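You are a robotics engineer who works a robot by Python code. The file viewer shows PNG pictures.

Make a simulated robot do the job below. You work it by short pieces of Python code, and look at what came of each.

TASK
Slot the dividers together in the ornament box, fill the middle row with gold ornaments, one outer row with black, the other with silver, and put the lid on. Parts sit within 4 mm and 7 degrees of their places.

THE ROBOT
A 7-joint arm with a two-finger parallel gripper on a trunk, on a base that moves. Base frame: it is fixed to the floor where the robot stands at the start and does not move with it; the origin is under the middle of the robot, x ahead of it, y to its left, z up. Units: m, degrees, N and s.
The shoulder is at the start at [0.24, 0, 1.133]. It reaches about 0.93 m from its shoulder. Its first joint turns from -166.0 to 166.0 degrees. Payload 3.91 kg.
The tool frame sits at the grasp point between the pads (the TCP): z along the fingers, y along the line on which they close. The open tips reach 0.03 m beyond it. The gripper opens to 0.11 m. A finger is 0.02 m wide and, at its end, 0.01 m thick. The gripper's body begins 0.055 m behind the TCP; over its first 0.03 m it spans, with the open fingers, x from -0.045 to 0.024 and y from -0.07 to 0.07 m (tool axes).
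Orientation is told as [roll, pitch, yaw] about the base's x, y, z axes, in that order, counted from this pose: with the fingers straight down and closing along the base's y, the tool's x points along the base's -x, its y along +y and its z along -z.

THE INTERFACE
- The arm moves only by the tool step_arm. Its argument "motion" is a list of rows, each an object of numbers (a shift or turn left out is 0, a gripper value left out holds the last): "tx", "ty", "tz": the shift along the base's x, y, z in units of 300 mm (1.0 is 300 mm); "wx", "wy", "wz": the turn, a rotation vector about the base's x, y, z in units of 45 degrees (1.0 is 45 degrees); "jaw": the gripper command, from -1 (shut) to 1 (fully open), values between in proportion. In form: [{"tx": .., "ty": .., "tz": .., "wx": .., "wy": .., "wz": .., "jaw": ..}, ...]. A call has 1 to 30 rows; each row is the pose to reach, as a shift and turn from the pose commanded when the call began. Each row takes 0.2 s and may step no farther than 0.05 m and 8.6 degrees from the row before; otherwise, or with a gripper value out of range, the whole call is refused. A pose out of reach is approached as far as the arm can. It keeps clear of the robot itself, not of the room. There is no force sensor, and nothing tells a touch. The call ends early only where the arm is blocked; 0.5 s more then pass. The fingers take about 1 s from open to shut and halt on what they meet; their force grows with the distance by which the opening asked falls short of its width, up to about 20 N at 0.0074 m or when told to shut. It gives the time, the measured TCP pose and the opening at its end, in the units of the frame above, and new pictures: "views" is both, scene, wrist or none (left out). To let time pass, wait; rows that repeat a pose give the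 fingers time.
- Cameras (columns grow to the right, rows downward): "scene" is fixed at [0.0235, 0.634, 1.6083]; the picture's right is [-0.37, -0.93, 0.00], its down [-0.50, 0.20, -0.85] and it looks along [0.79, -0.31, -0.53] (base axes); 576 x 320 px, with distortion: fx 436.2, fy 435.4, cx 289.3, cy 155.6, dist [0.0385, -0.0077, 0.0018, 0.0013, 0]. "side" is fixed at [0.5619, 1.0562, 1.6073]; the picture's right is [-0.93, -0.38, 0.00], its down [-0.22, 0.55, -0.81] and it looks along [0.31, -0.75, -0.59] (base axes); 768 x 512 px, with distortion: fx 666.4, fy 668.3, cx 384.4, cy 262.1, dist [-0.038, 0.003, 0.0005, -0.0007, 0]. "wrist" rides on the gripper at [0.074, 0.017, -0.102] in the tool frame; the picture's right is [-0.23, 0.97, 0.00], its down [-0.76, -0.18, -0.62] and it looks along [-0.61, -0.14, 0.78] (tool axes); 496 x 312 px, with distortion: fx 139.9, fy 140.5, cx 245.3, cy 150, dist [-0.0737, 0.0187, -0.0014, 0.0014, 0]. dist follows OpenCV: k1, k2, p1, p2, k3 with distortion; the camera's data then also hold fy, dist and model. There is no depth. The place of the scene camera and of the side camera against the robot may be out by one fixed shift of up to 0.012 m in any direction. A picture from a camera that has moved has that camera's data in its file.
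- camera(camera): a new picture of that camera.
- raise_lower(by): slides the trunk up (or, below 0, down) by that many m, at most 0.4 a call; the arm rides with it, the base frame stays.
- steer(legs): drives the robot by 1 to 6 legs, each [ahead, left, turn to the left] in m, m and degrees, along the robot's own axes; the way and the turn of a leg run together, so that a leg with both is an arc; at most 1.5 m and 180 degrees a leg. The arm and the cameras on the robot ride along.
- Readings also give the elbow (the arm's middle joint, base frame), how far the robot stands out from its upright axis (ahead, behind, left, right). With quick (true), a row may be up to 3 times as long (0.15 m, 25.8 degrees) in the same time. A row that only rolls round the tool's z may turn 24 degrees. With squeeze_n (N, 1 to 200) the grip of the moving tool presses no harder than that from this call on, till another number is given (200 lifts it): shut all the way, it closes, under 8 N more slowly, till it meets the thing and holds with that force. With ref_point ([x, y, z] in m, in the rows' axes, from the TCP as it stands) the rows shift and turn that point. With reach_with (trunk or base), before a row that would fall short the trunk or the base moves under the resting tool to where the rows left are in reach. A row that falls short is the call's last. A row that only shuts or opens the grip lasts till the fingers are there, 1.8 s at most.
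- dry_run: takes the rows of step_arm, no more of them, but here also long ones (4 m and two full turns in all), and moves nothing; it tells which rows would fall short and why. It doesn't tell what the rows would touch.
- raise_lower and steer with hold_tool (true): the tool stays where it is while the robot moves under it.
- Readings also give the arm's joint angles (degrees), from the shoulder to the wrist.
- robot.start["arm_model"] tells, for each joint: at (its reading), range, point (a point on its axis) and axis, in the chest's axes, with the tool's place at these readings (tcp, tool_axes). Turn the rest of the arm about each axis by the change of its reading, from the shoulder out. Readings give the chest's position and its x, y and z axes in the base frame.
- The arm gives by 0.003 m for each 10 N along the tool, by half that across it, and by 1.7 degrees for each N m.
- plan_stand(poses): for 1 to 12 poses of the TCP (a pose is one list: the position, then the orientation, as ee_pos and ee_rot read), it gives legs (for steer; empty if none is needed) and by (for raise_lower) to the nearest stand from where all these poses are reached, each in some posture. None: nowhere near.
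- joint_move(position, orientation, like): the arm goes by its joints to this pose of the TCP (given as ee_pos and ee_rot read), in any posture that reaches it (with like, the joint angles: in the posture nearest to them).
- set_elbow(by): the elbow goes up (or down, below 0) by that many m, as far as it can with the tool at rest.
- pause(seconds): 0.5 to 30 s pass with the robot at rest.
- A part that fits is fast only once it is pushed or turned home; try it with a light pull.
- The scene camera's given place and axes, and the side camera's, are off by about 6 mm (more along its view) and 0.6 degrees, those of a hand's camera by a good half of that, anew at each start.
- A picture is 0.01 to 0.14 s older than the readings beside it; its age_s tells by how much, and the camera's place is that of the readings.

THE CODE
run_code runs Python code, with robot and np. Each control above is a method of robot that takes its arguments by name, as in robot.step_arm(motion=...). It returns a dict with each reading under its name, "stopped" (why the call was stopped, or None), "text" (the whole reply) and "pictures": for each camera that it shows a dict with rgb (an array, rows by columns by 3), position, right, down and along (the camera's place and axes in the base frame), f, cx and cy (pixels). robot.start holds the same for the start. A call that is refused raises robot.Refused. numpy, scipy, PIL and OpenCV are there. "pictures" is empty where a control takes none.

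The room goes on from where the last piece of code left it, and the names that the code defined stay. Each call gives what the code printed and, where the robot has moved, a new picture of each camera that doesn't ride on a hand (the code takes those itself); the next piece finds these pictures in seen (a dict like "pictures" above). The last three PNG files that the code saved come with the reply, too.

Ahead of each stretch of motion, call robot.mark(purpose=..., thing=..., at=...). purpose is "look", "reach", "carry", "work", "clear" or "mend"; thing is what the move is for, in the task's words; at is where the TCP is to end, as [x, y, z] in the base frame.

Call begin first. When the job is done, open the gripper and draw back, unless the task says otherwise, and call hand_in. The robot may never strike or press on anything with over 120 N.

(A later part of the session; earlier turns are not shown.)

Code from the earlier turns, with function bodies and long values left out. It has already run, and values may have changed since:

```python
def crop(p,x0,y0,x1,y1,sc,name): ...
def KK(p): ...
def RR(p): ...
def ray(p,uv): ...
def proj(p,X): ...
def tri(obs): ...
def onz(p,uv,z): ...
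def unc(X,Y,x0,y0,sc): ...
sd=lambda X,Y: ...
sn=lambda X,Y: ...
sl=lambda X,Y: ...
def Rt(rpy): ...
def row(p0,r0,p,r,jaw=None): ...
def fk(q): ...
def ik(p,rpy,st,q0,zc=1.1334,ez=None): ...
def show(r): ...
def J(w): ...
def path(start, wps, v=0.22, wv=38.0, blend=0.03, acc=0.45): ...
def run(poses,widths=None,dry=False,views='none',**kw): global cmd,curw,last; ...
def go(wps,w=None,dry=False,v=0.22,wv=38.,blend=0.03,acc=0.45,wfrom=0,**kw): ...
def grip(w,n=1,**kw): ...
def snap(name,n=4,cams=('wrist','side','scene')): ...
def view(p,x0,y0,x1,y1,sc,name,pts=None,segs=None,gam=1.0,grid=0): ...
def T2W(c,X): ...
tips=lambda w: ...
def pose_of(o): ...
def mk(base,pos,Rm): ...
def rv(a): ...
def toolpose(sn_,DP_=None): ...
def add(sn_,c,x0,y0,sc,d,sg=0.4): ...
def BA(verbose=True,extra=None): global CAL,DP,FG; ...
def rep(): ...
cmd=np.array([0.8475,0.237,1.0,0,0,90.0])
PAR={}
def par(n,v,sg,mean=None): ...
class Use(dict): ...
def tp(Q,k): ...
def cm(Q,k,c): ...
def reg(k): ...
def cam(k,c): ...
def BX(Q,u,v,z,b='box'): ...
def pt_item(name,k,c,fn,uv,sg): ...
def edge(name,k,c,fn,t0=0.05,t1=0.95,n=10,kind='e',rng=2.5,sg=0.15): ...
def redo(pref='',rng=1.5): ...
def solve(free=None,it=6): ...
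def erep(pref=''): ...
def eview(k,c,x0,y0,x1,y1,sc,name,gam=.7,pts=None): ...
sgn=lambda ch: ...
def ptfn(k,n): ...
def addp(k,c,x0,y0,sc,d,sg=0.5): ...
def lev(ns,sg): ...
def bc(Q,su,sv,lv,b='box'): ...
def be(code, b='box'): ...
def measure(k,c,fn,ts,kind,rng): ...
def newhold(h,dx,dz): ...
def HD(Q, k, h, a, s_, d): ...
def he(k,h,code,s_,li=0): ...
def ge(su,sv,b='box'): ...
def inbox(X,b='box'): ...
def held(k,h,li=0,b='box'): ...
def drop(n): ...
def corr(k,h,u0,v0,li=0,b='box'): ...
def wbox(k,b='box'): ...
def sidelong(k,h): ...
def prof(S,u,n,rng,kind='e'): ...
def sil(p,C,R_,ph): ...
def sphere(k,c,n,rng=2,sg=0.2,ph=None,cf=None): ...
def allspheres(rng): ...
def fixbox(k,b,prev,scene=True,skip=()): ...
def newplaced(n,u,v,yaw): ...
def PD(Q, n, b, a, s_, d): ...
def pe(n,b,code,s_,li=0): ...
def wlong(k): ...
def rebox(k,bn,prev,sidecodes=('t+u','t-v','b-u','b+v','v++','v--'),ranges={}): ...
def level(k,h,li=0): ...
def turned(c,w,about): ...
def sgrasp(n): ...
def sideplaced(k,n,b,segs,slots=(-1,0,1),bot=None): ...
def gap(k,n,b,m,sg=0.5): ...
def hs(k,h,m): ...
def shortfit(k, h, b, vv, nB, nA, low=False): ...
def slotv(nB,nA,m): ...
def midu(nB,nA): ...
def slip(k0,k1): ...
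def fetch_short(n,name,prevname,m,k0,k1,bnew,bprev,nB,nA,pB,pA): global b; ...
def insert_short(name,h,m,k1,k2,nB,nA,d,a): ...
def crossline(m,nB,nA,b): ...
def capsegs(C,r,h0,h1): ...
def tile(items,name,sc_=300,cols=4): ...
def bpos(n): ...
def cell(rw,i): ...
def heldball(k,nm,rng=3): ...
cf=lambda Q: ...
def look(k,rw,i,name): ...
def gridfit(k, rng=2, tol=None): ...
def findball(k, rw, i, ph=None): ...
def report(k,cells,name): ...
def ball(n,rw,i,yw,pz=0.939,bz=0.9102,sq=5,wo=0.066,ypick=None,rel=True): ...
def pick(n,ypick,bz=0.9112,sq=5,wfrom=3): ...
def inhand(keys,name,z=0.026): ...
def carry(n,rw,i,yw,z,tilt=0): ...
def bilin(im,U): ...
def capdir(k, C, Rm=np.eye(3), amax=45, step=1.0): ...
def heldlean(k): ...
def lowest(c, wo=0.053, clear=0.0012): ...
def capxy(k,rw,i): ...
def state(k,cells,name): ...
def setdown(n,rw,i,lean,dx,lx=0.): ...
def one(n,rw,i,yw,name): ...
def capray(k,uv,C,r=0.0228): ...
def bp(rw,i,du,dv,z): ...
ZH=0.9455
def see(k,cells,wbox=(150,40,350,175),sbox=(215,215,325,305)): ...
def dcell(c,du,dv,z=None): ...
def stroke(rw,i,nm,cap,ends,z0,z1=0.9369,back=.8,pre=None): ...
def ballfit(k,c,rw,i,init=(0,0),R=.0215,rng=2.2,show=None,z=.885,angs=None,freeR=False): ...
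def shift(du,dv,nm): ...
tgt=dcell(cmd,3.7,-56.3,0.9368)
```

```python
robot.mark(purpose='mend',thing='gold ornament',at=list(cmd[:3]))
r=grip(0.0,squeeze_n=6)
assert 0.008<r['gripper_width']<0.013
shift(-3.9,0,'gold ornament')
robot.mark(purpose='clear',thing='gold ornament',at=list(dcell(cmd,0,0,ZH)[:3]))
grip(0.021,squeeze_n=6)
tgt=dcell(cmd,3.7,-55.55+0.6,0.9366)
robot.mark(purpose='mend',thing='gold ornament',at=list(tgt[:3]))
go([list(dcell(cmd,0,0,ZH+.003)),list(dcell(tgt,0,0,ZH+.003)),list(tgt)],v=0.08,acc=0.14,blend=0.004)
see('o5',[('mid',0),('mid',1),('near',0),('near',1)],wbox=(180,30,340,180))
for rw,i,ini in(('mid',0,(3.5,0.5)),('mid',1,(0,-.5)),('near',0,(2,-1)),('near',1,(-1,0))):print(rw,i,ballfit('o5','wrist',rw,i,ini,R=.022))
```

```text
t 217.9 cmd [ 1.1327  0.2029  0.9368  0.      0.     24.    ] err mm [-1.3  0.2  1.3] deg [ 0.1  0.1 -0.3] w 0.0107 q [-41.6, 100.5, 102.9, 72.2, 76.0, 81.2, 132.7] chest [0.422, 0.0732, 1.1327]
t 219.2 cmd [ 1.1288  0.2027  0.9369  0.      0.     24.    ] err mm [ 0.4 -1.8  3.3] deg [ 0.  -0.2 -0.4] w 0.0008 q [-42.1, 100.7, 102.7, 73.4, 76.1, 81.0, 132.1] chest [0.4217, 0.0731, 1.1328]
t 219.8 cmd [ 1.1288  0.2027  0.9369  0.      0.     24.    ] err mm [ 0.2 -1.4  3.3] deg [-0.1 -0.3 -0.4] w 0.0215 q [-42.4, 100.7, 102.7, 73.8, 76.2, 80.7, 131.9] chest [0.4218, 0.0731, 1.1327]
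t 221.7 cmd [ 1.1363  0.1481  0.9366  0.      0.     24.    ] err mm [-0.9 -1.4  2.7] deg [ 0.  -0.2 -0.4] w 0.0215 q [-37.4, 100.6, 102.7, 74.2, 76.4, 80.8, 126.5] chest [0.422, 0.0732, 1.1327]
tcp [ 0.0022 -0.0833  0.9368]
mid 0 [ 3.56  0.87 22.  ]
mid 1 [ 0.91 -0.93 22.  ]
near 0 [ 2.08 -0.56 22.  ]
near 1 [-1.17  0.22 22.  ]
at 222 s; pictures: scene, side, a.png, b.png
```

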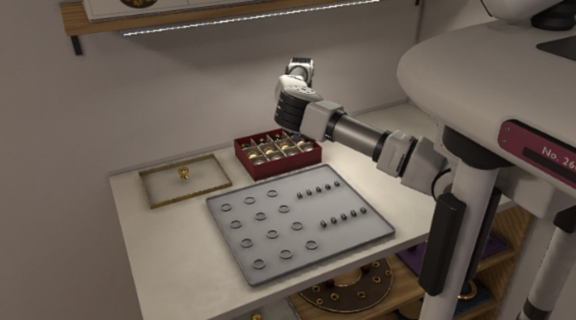

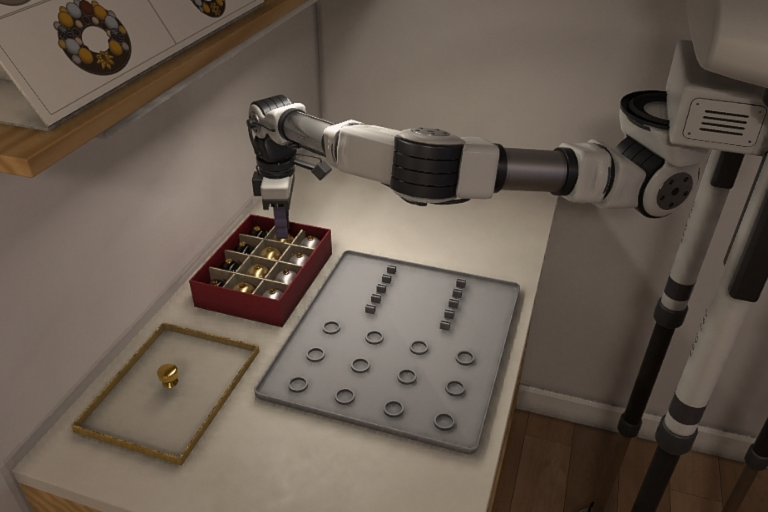

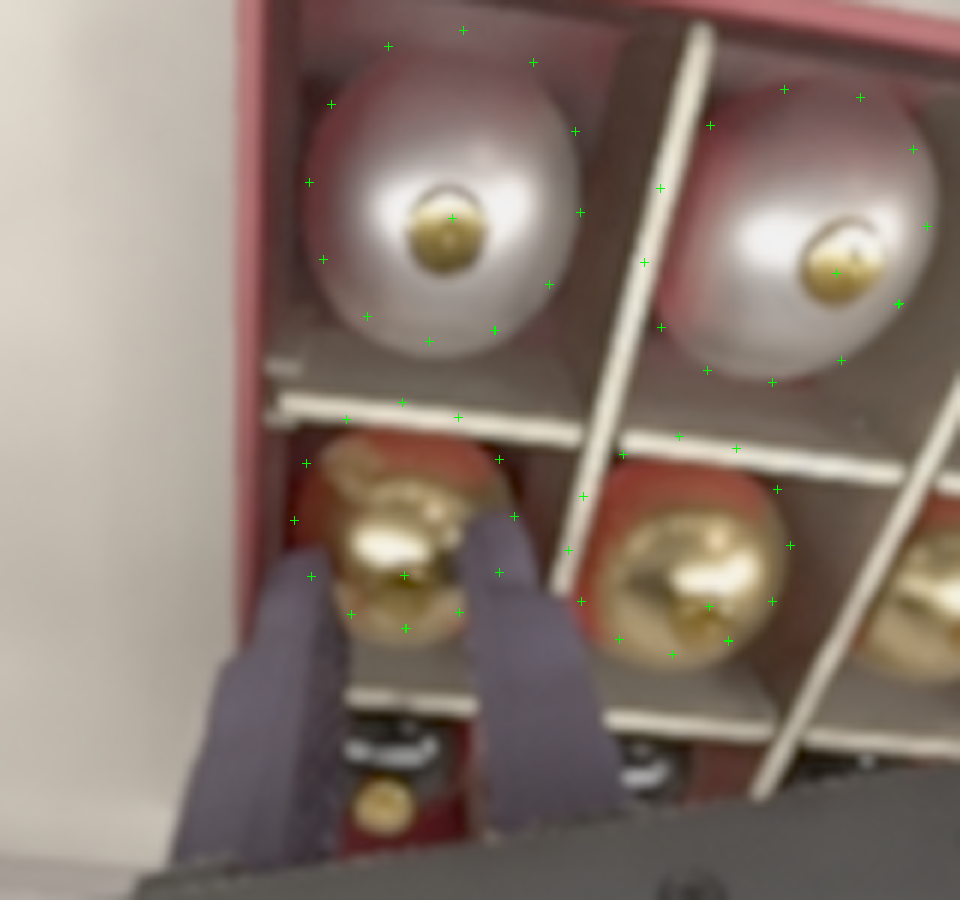

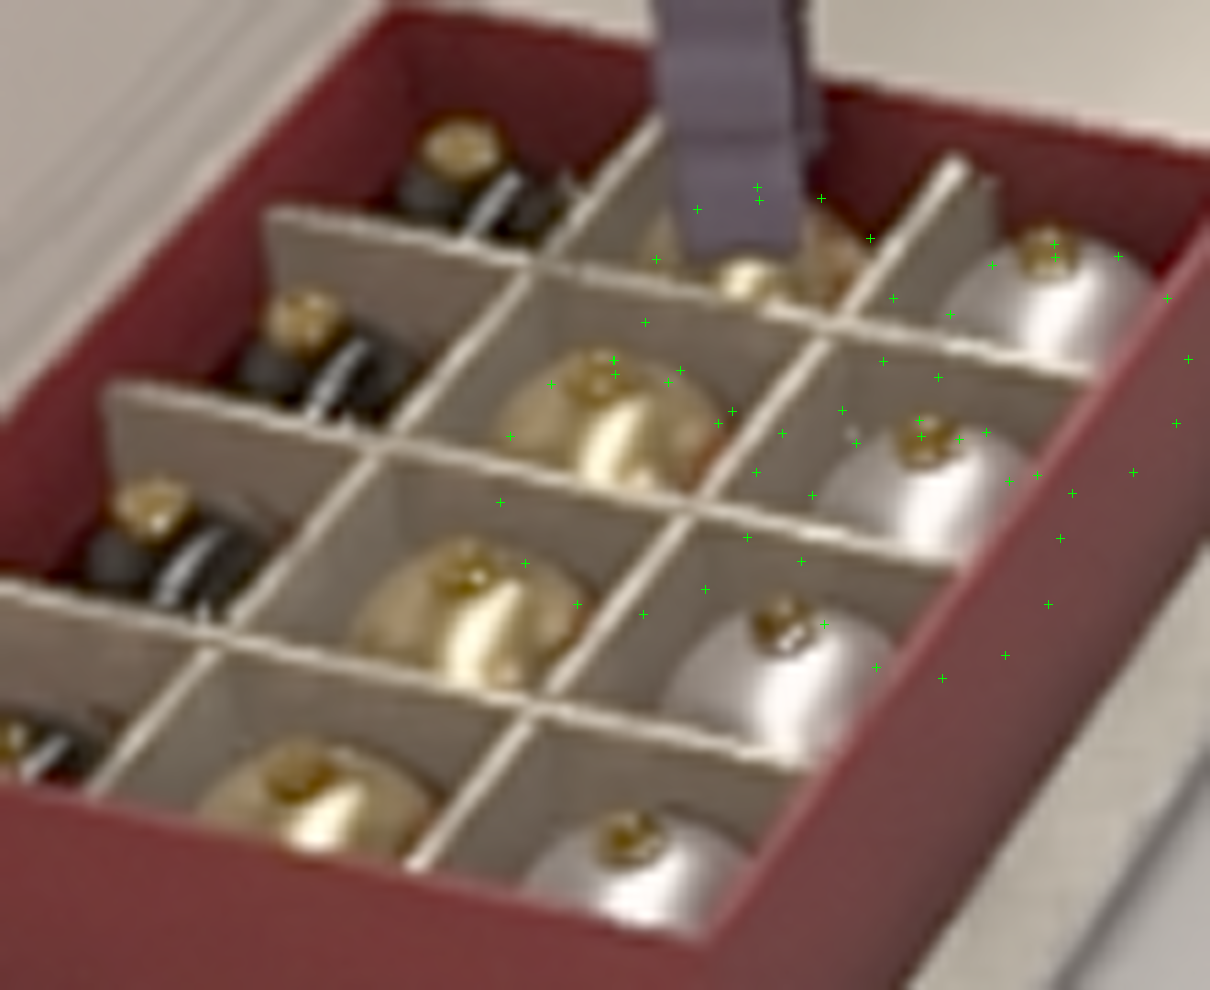

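```python
print(ballfit('o5','wrist','mid',1,(3.4,-.3),R=.022,rng=1.5))
tgt=dcell(cmd,1.2,0.3,0.9355)
robot.mark(purpose='mend',thing='gold ornament',at=list(tgt[:3]))
go([list(tgt)],v=0.01,acc=0.05)
r=grip(0.0,squeeze_n=6)
see('o6',[('mid',0),('mid',1)],wbox=(190,70,330,160))
print(ballfit('o6','wrist','mid',0,(3.5,.5),R=.022))
```

```text
[ 3.42 -0.21 22.  ]
t 222.4 cmd [ 1.1375  0.1485  0.9355  0.      0.     24.    ] err mm [-0.4 -2.   0.7] deg [ 0.  -0.2 -0.4] w 0.0215 q [-37.1, 100.4, 102.7, 73.6, 76.4, 80.8, 126.7] chest [0.4221, 0.0732, 1.1327]
t 223.5 cmd [ 1.1375  0.1485  0.9355  0.      0.     24.    ] err mm [-0.4 -2.   0.6] deg [ 0.  -0.2 -0.4] w 0.011 q [-37.1, 100.4, 102.8, 73.6, 76.4, 80.8, 126.7] chest [0.4221, 0.0732, 1.1327]
tcp [ 0.0041 -0.0831  0.9354]
[ 3.66  0.46 22.  ]
at 224 s; pictures: scene, side, a.png, b.png
```

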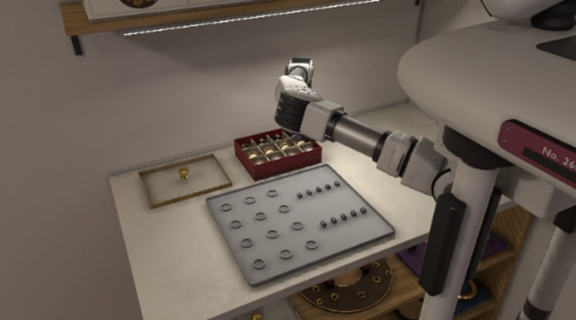

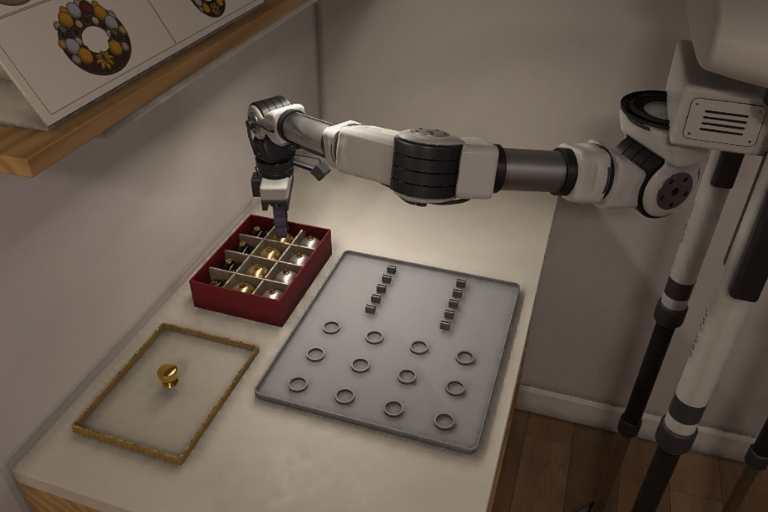

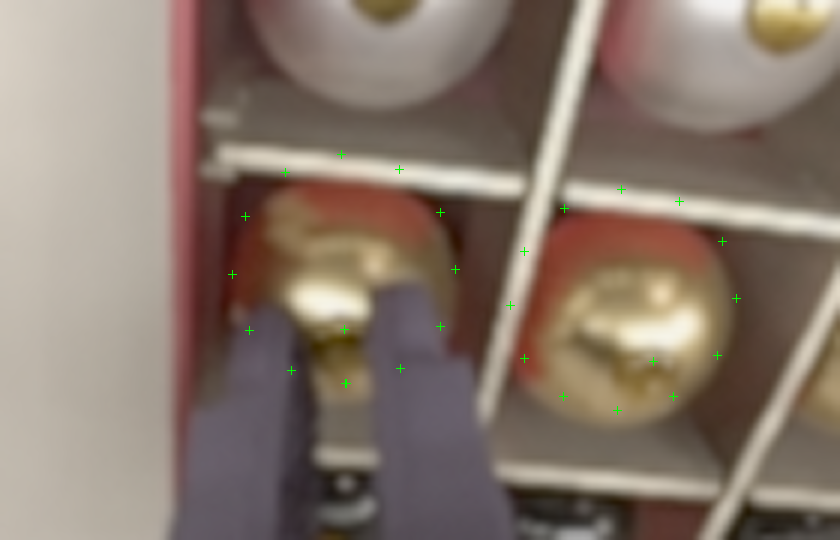

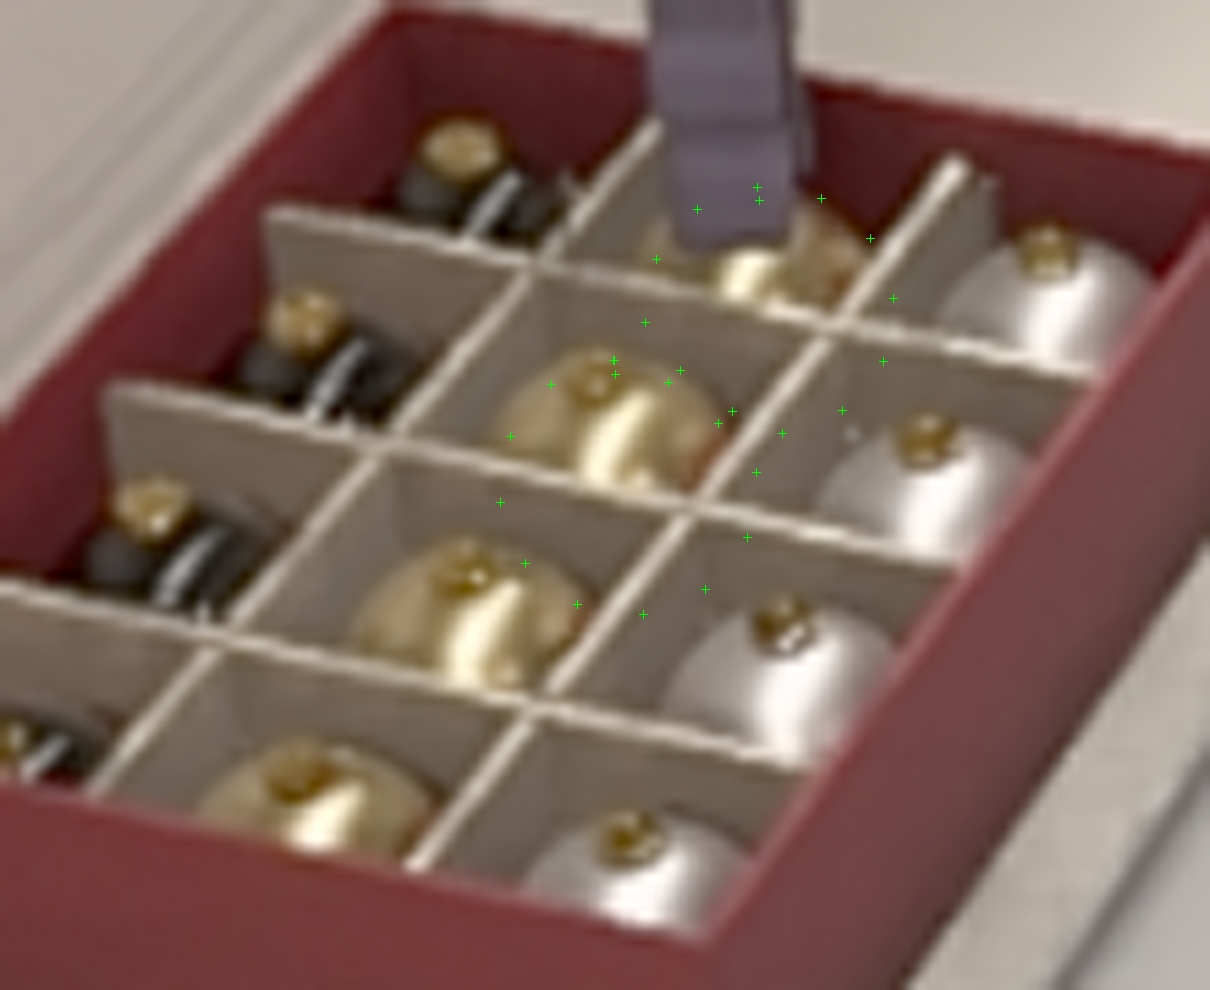

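```python
r=shift(-3.7,-0.3,'gold ornament')
w0=r['gripper_width']
if w0>0.008:
    robot.mark(purpose='clear',thing='gold ornament',at=list(dcell(cmd,0,0,ZH)[:3]))
    grip(0.021,squeeze_n=6)
    tgt=dcell(cmd,3.4,55.55-0.2,0.9355)
    robot.mark(purpose='mend',thing='gold ornament',at=list(tgt[:3]))
    go([list(dcell(cmd,0,0,ZH+.003)),list(dcell(tgt,0,0,ZH+.003)),list(tgt)],v=0.08,acc=0.14,blend=0.004)
    r=grip(0.0,squeeze_n=6)
see('o7',[('mid',0),('mid',1),('mid',2)],wbox=(160,70,340,160))
for i,ini in((0,(0,0)),(1,(3.5,-.5)),(2,(0,0))):print(i,ballfit('o7','wrist','mid',i,ini,R=.022))
```

```text
t 224.6 cmd [ 1.1338  0.1479  0.9356  0.      0.     24.    ] err mm [-1.5 -1.3  1.3] deg [ 0.  -0.2 -0.4] w 0.011 q [-37.7, 100.6, 102.7, 74.9, 76.5, 80.6, 126.2] chest [0.4221, 0.0732, 1.1327]
t 225.4 cmd [ 1.1338  0.1479  0.9356  0.      0.     24.    ] err mm [-1.3 -0.7  1.8] deg [ 0.  -0.2 -0.4] w 0.021 q [-37.7, 100.6, 102.7, 75.0, 76.5, 80.6, 126.1] chest [0.4221, 0.0732, 1.1327]
t 227.3 cmd [ 1.1334  0.2034  0.9355  0.      0.     24.    ] err mm [-0.1 -2.5  0.2] deg [ 0.  -0.2 -0.4] w 0.021 q [-41.6, 100.0, 102.6, 72.4, 76.7, 81.1, 132.3] chest [0.4221, 0.0732, 1.1327]
t 228.4 cmd [ 1.1334  0.2034  0.9355  0.      0.     24.    ] err mm [-0.2 -2.3  0.3] deg [ 0.  -0.3 -0.4] w 0.0113 q [-41.6, 100.0, 102.6, 72.5, 76.7, 81.1, 132.3] chest [0.4219, 0.0732, 1.1328]
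tcp [ 0.0038 -0.0288  0.9348]
0 [-0.52  0.54 22.  ]
1 [ 3.5  -0.51 22.  ]
2 [ 0.02 -0.75 22.  ]
at 228 s; pictures: scene, side, a.png, b.png
```

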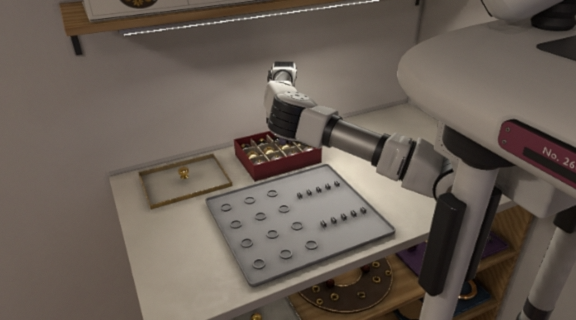

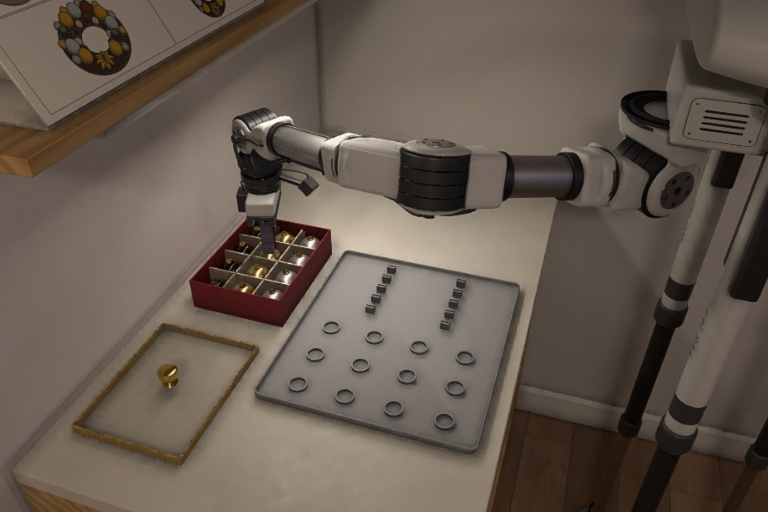

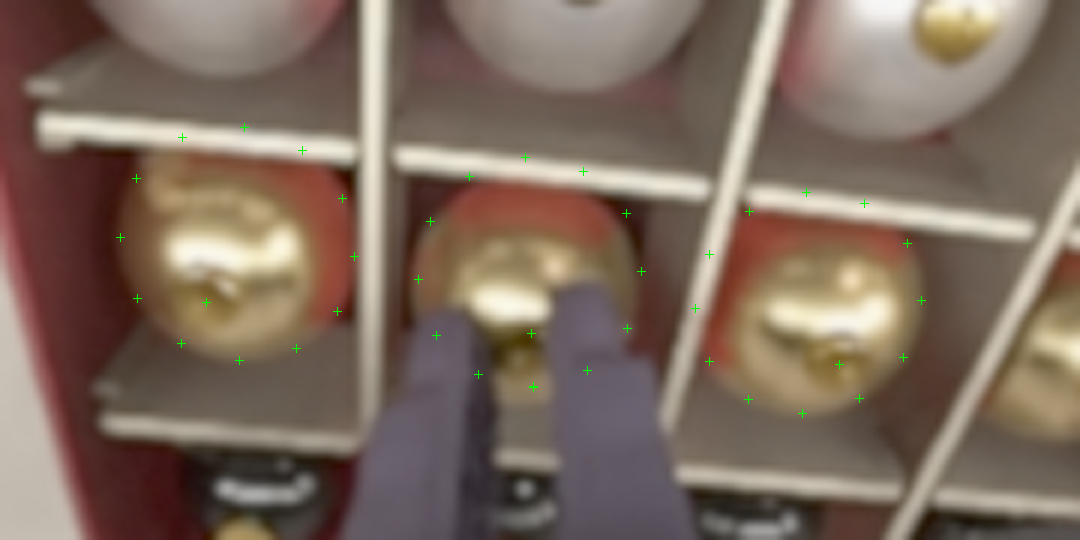

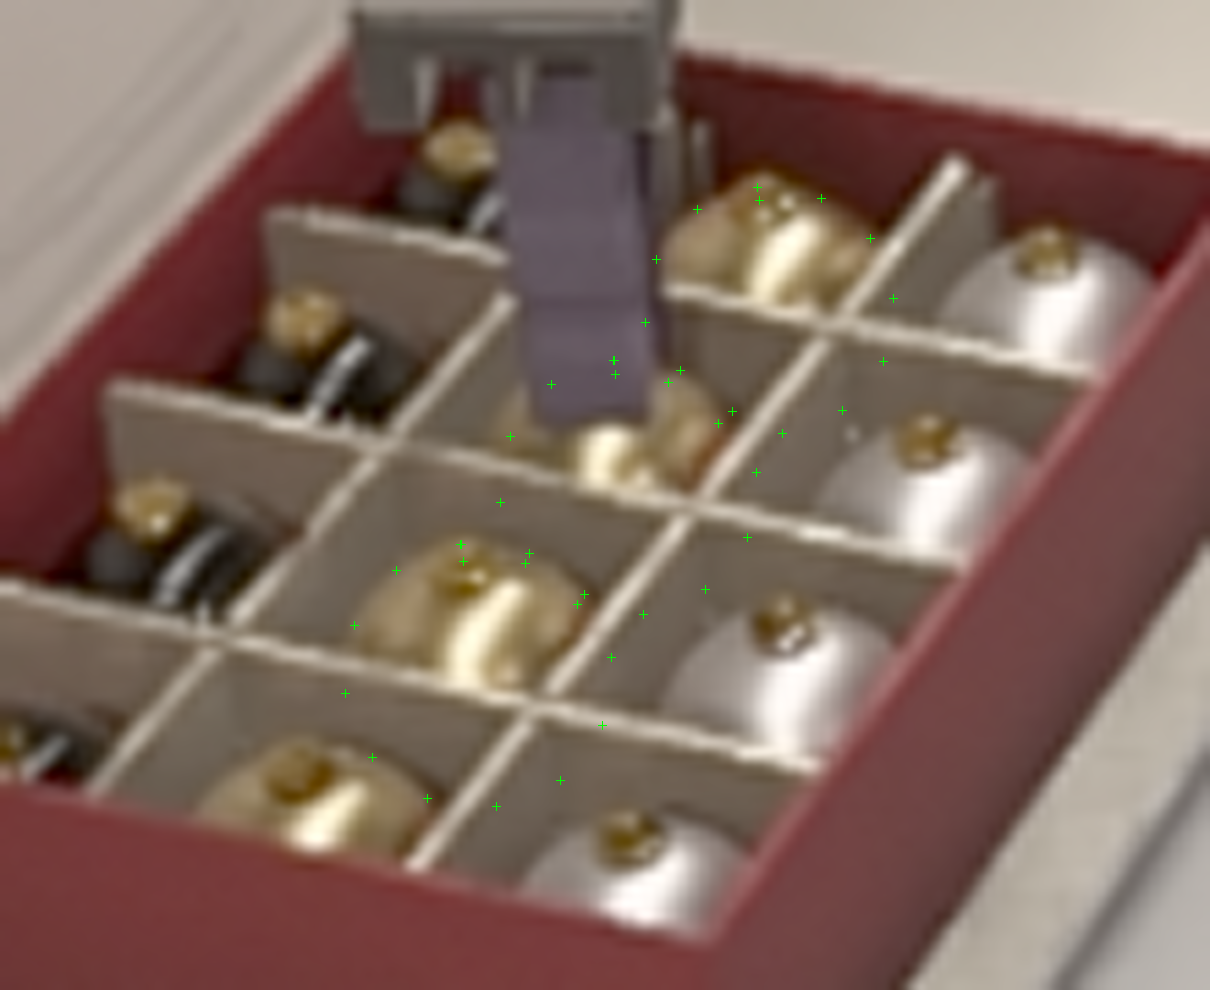

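```python
r=shift(-3.6,0.6,'gold ornament')
robot.mark(purpose='clear',thing='gold ornament',at=list(dcell(cmd,0,0,ZH)[:3]))
grip(0.021,squeeze_n=6)
cap=np.array([-8.5,10.3]);hv=bp('far',3,*(cap*.8),ZH+.001)
wps=[list(dcell(cmd,0,0,ZH+.007)),hv[:2]+[ZH+.007,24],hv]
print(go(wps,dry=True,v=0.15,acc=0.25,blend=0.005)[:80])
robot.mark(purpose='mend',thing='black ornament',at=hv[:3])
go(wps,w=0.0,wfrom=3,v=0.15,acc=0.25,blend=0.005,squeeze_n=20)
see('o8',[('far',3),('far',2),('mid',3),('mid',2),('mid',1)],wbox=(130,10,330,175),sbox=(195,215,315,305))
for rw,i,ini in(('mid',3,(0,0)),('mid',2,(0,-.5)),('mid',1,(0,0)),('far',2,(0,0))):print(rw,i,ballfit('o8','wrist',rw,i,ini,R=.022))
```

```text
t 229.7 cmd [ 1.1298  0.2037  0.9356  0.      0.     24.    ] err mm [ 1.8 -2.3  1. ] deg [ 0.  -0.3 -0.4] w 0.0112 q [-42.1, 100.2, 102.5, 73.3, 76.7, 81.0, 132.0] chest [0.4221, 0.0732, 1.1327]
t 230.2 cmd [ 1.1298  0.2037  0.9356  0.      0.     24.    ] err mm [ 0.3 -2.4  1.5] deg [ 0.  -0.2 -0.4] w 0.0209 q [-42.2, 100.2, 102.5, 73.4, 76.7, 81.0, 132.0] chest [0.4221, 0.0732, 1.1327]
every row is in reach
t 232.3 cmd [ 1.1705  0.3257  0.9465  0.      0.     24.    ] err mm [ 0.1 -0.7  1.2] deg [-0.2 -0.1 -0.4] w 0.0 q [-37.5, 96.7, 102.2, 44.3, 76.4, 86.2, 155.4] chest [0.422, 0.0732, 1.1327]
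tcp [0.0491 0.0909 0.9464]
mid 3 [-0.83  0.03 22.  ]
mid 2 [-0.57  0.04 22.  ]
mid 1 [-0.16  0.34 22.  ]
far 2 [ 0.99 -1.54 22.  ]
at 232 s; pictures: scene, side, a.png, b.png
```

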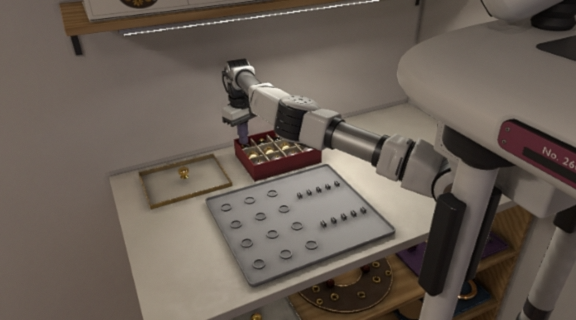

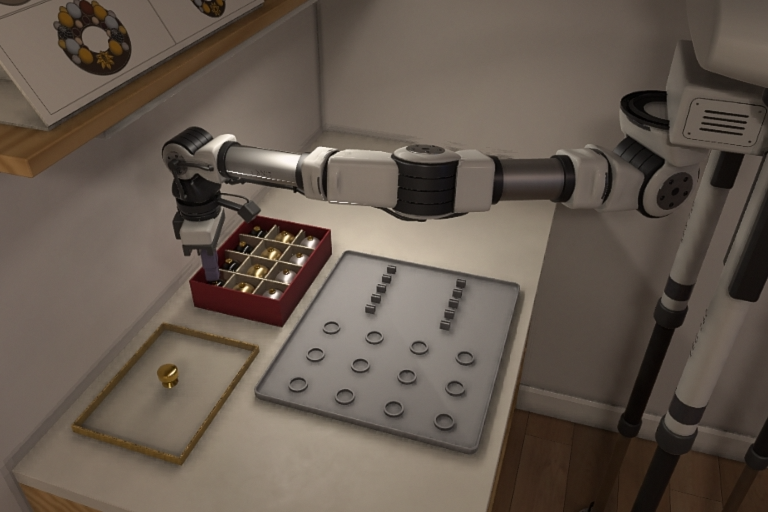

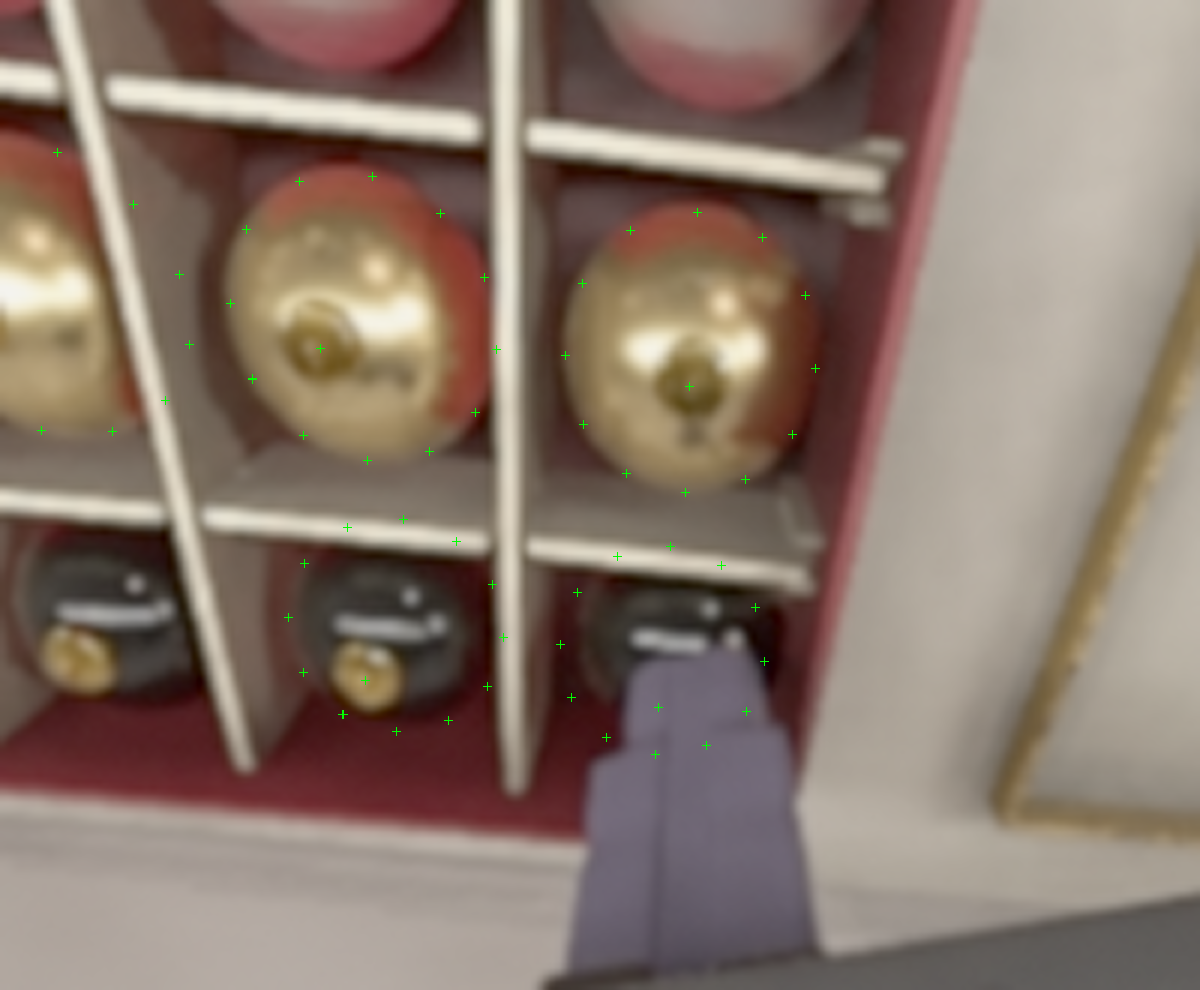

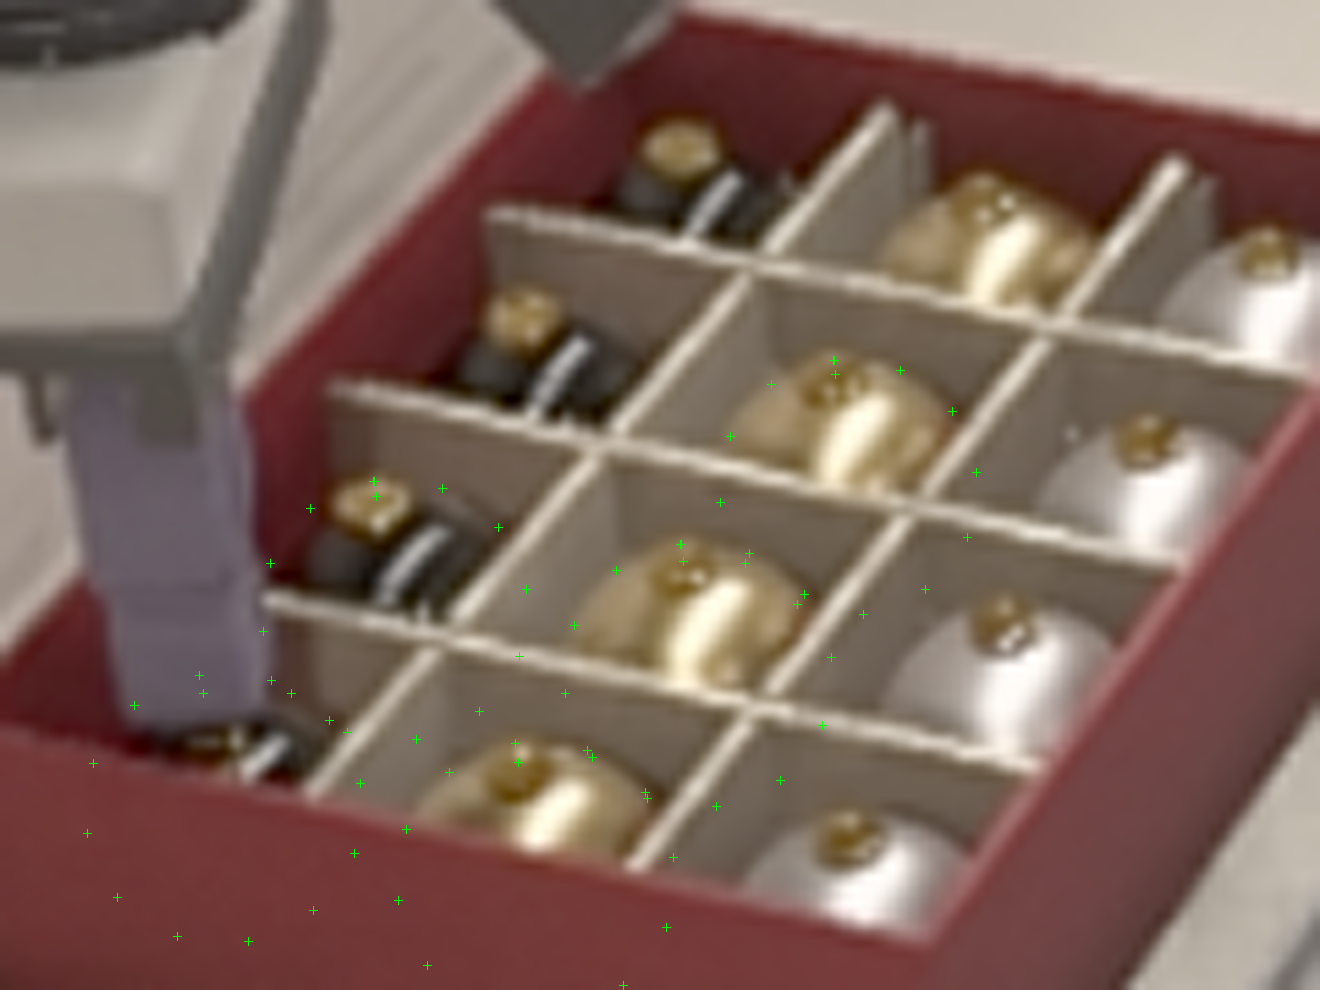

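```python
cap=np.array([-7.8,10.2]);st=np.array([-6.8,8.24]);en=st+np.array([-.4,0])-cap
wp=bp('far',3,*en,.9369)
robot.mark(purpose='mend',thing='black ornament',at=wp[:3])
p1=path(cmd,[bp('far',3,*st,.9368)],v=0.05,acc=0.1)
p2=path(p1[-1],[wp,wp[:2]+[0.9425,24]],v=0.022,acc=0.11,blend=0.001)
p3=path(p2[-1],[list(dcell(p2[-1],0,0,0.958)),list(dcell(p2[-1],-12,32,0.972))],v=0.1,acc=0.25,blend=0.008)
run(np.concatenate([p1,p2,p3]))
see('o9',[('far',3),('far',2)],wbox=(130,40,330,175),sbox=(195,215,315,305))
print([capxy('o9','far',i) for i in (1,2,3)])
```

```text
t 235.8 cmd [ 1.1644  0.3471  0.972   0.      0.     24.    ] err mm [-1.1 -2.6  1.7] deg [-0.2 -0.1 -0.3] w 0.0 q [-38.7, 98.4, 101.3, 42.8, 75.9, 88.4, 157.9] chest [0.4221, 0.0732, 1.1327]
tcp [0.0444 0.1116 0.9718]
[(1.0, 2.0, 0.2), (-2.0, 3.0, 0.19), (0.0, -1.5, 0.17)]
at 236 s; pictures: scene, side, a.png, b.png
```

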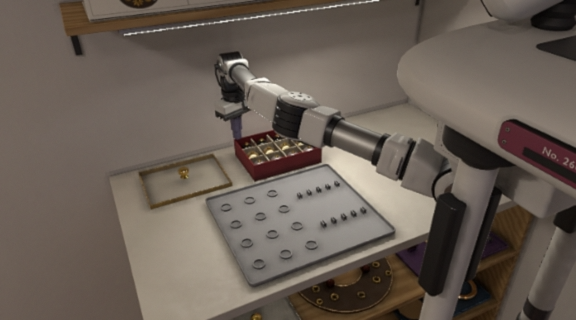

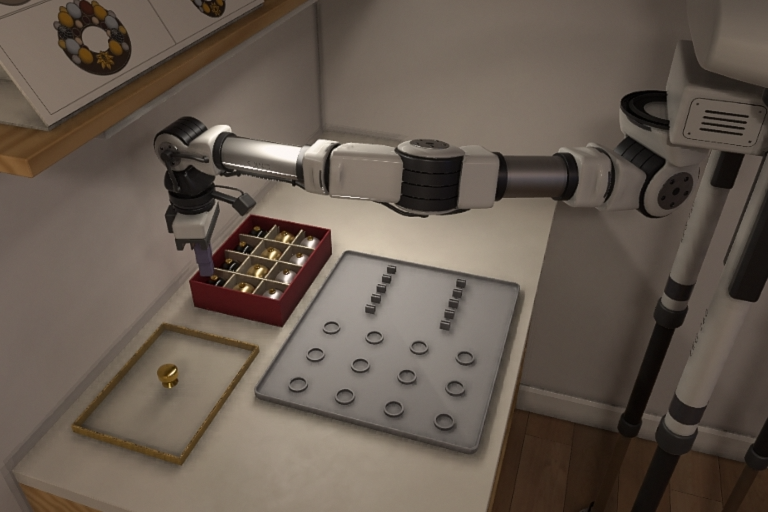

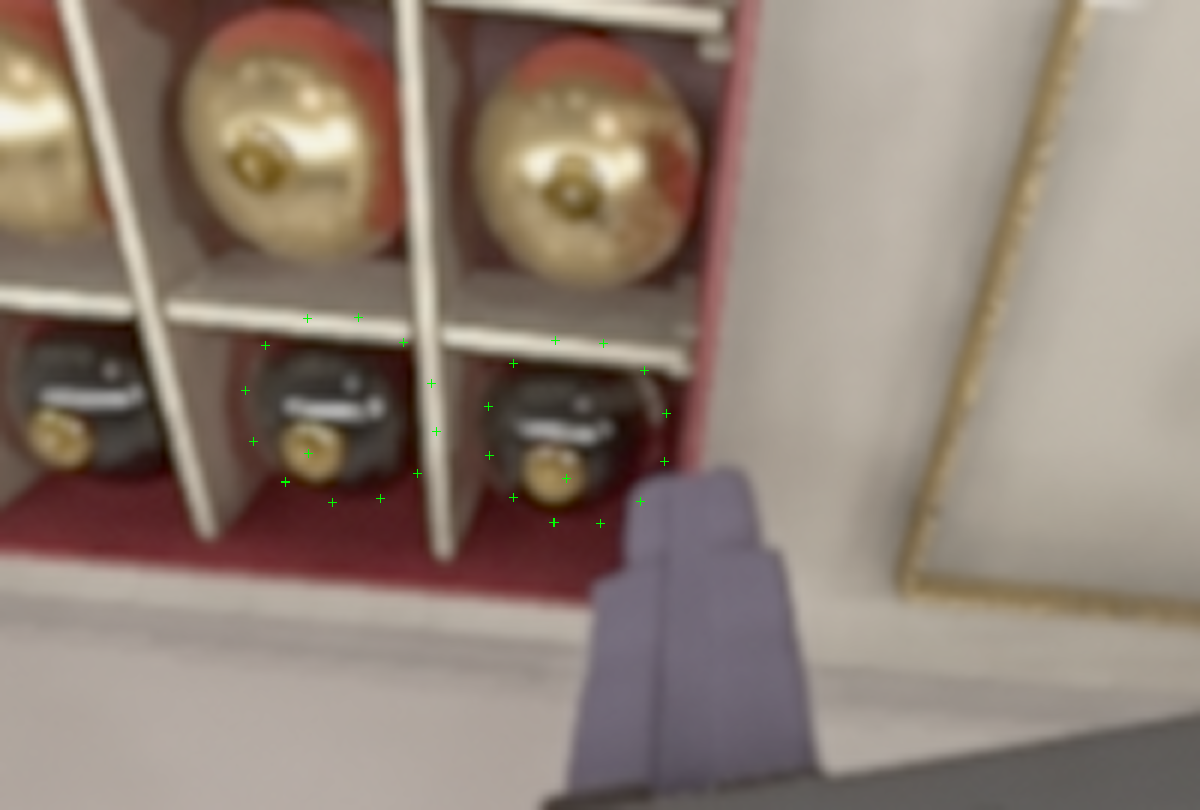

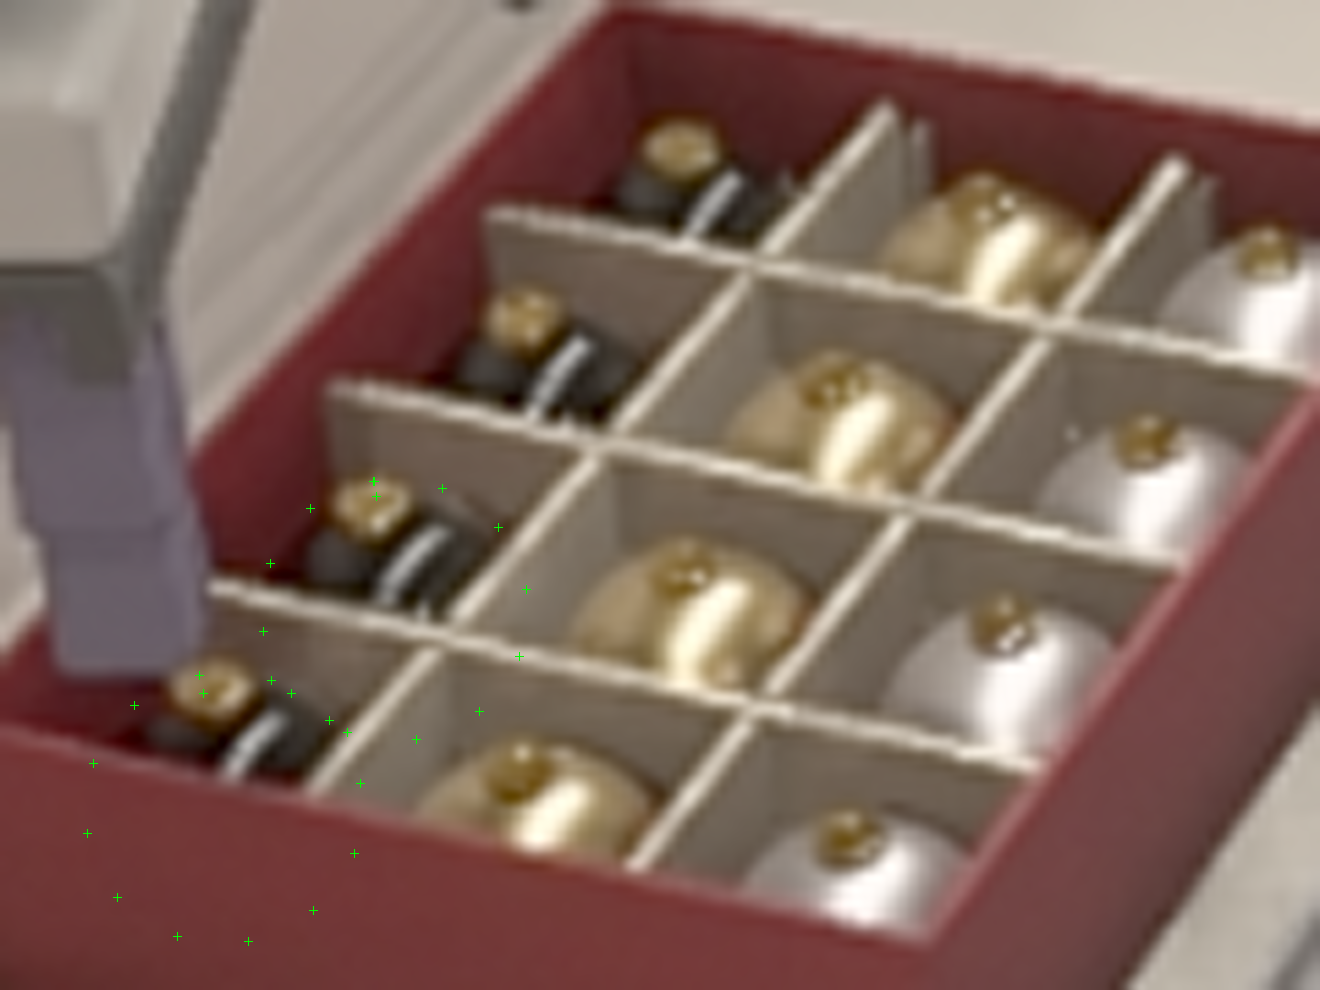

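```python
k='o9'
Cn=[PAR['p_lid'+s] for s in('++','+-','--','-+')];print(np.round(Cn,4),PAR['p_knob'])
view(cam(k,'side'),65,315,270,470,7,'a.png',gam=.7)
view(cam(k,'wrist'),260,10,460,170,6,'b.png',gam=.8,pts=Cn+[PAR['p_knob']])
view(cam(k,'scene'),130,145,240,215,10,'c.png',gam=.7)
```

```text
[[1.2    0.6456 0.8723]
 [1.2161 0.4162 0.8722]
 [1.0419 0.4023 0.8724]
 [1.0235 0.6329 0.8723]] [1.12   0.5245 0.8983]
at 236 s; pictures: a.png, b.png, c.png
```

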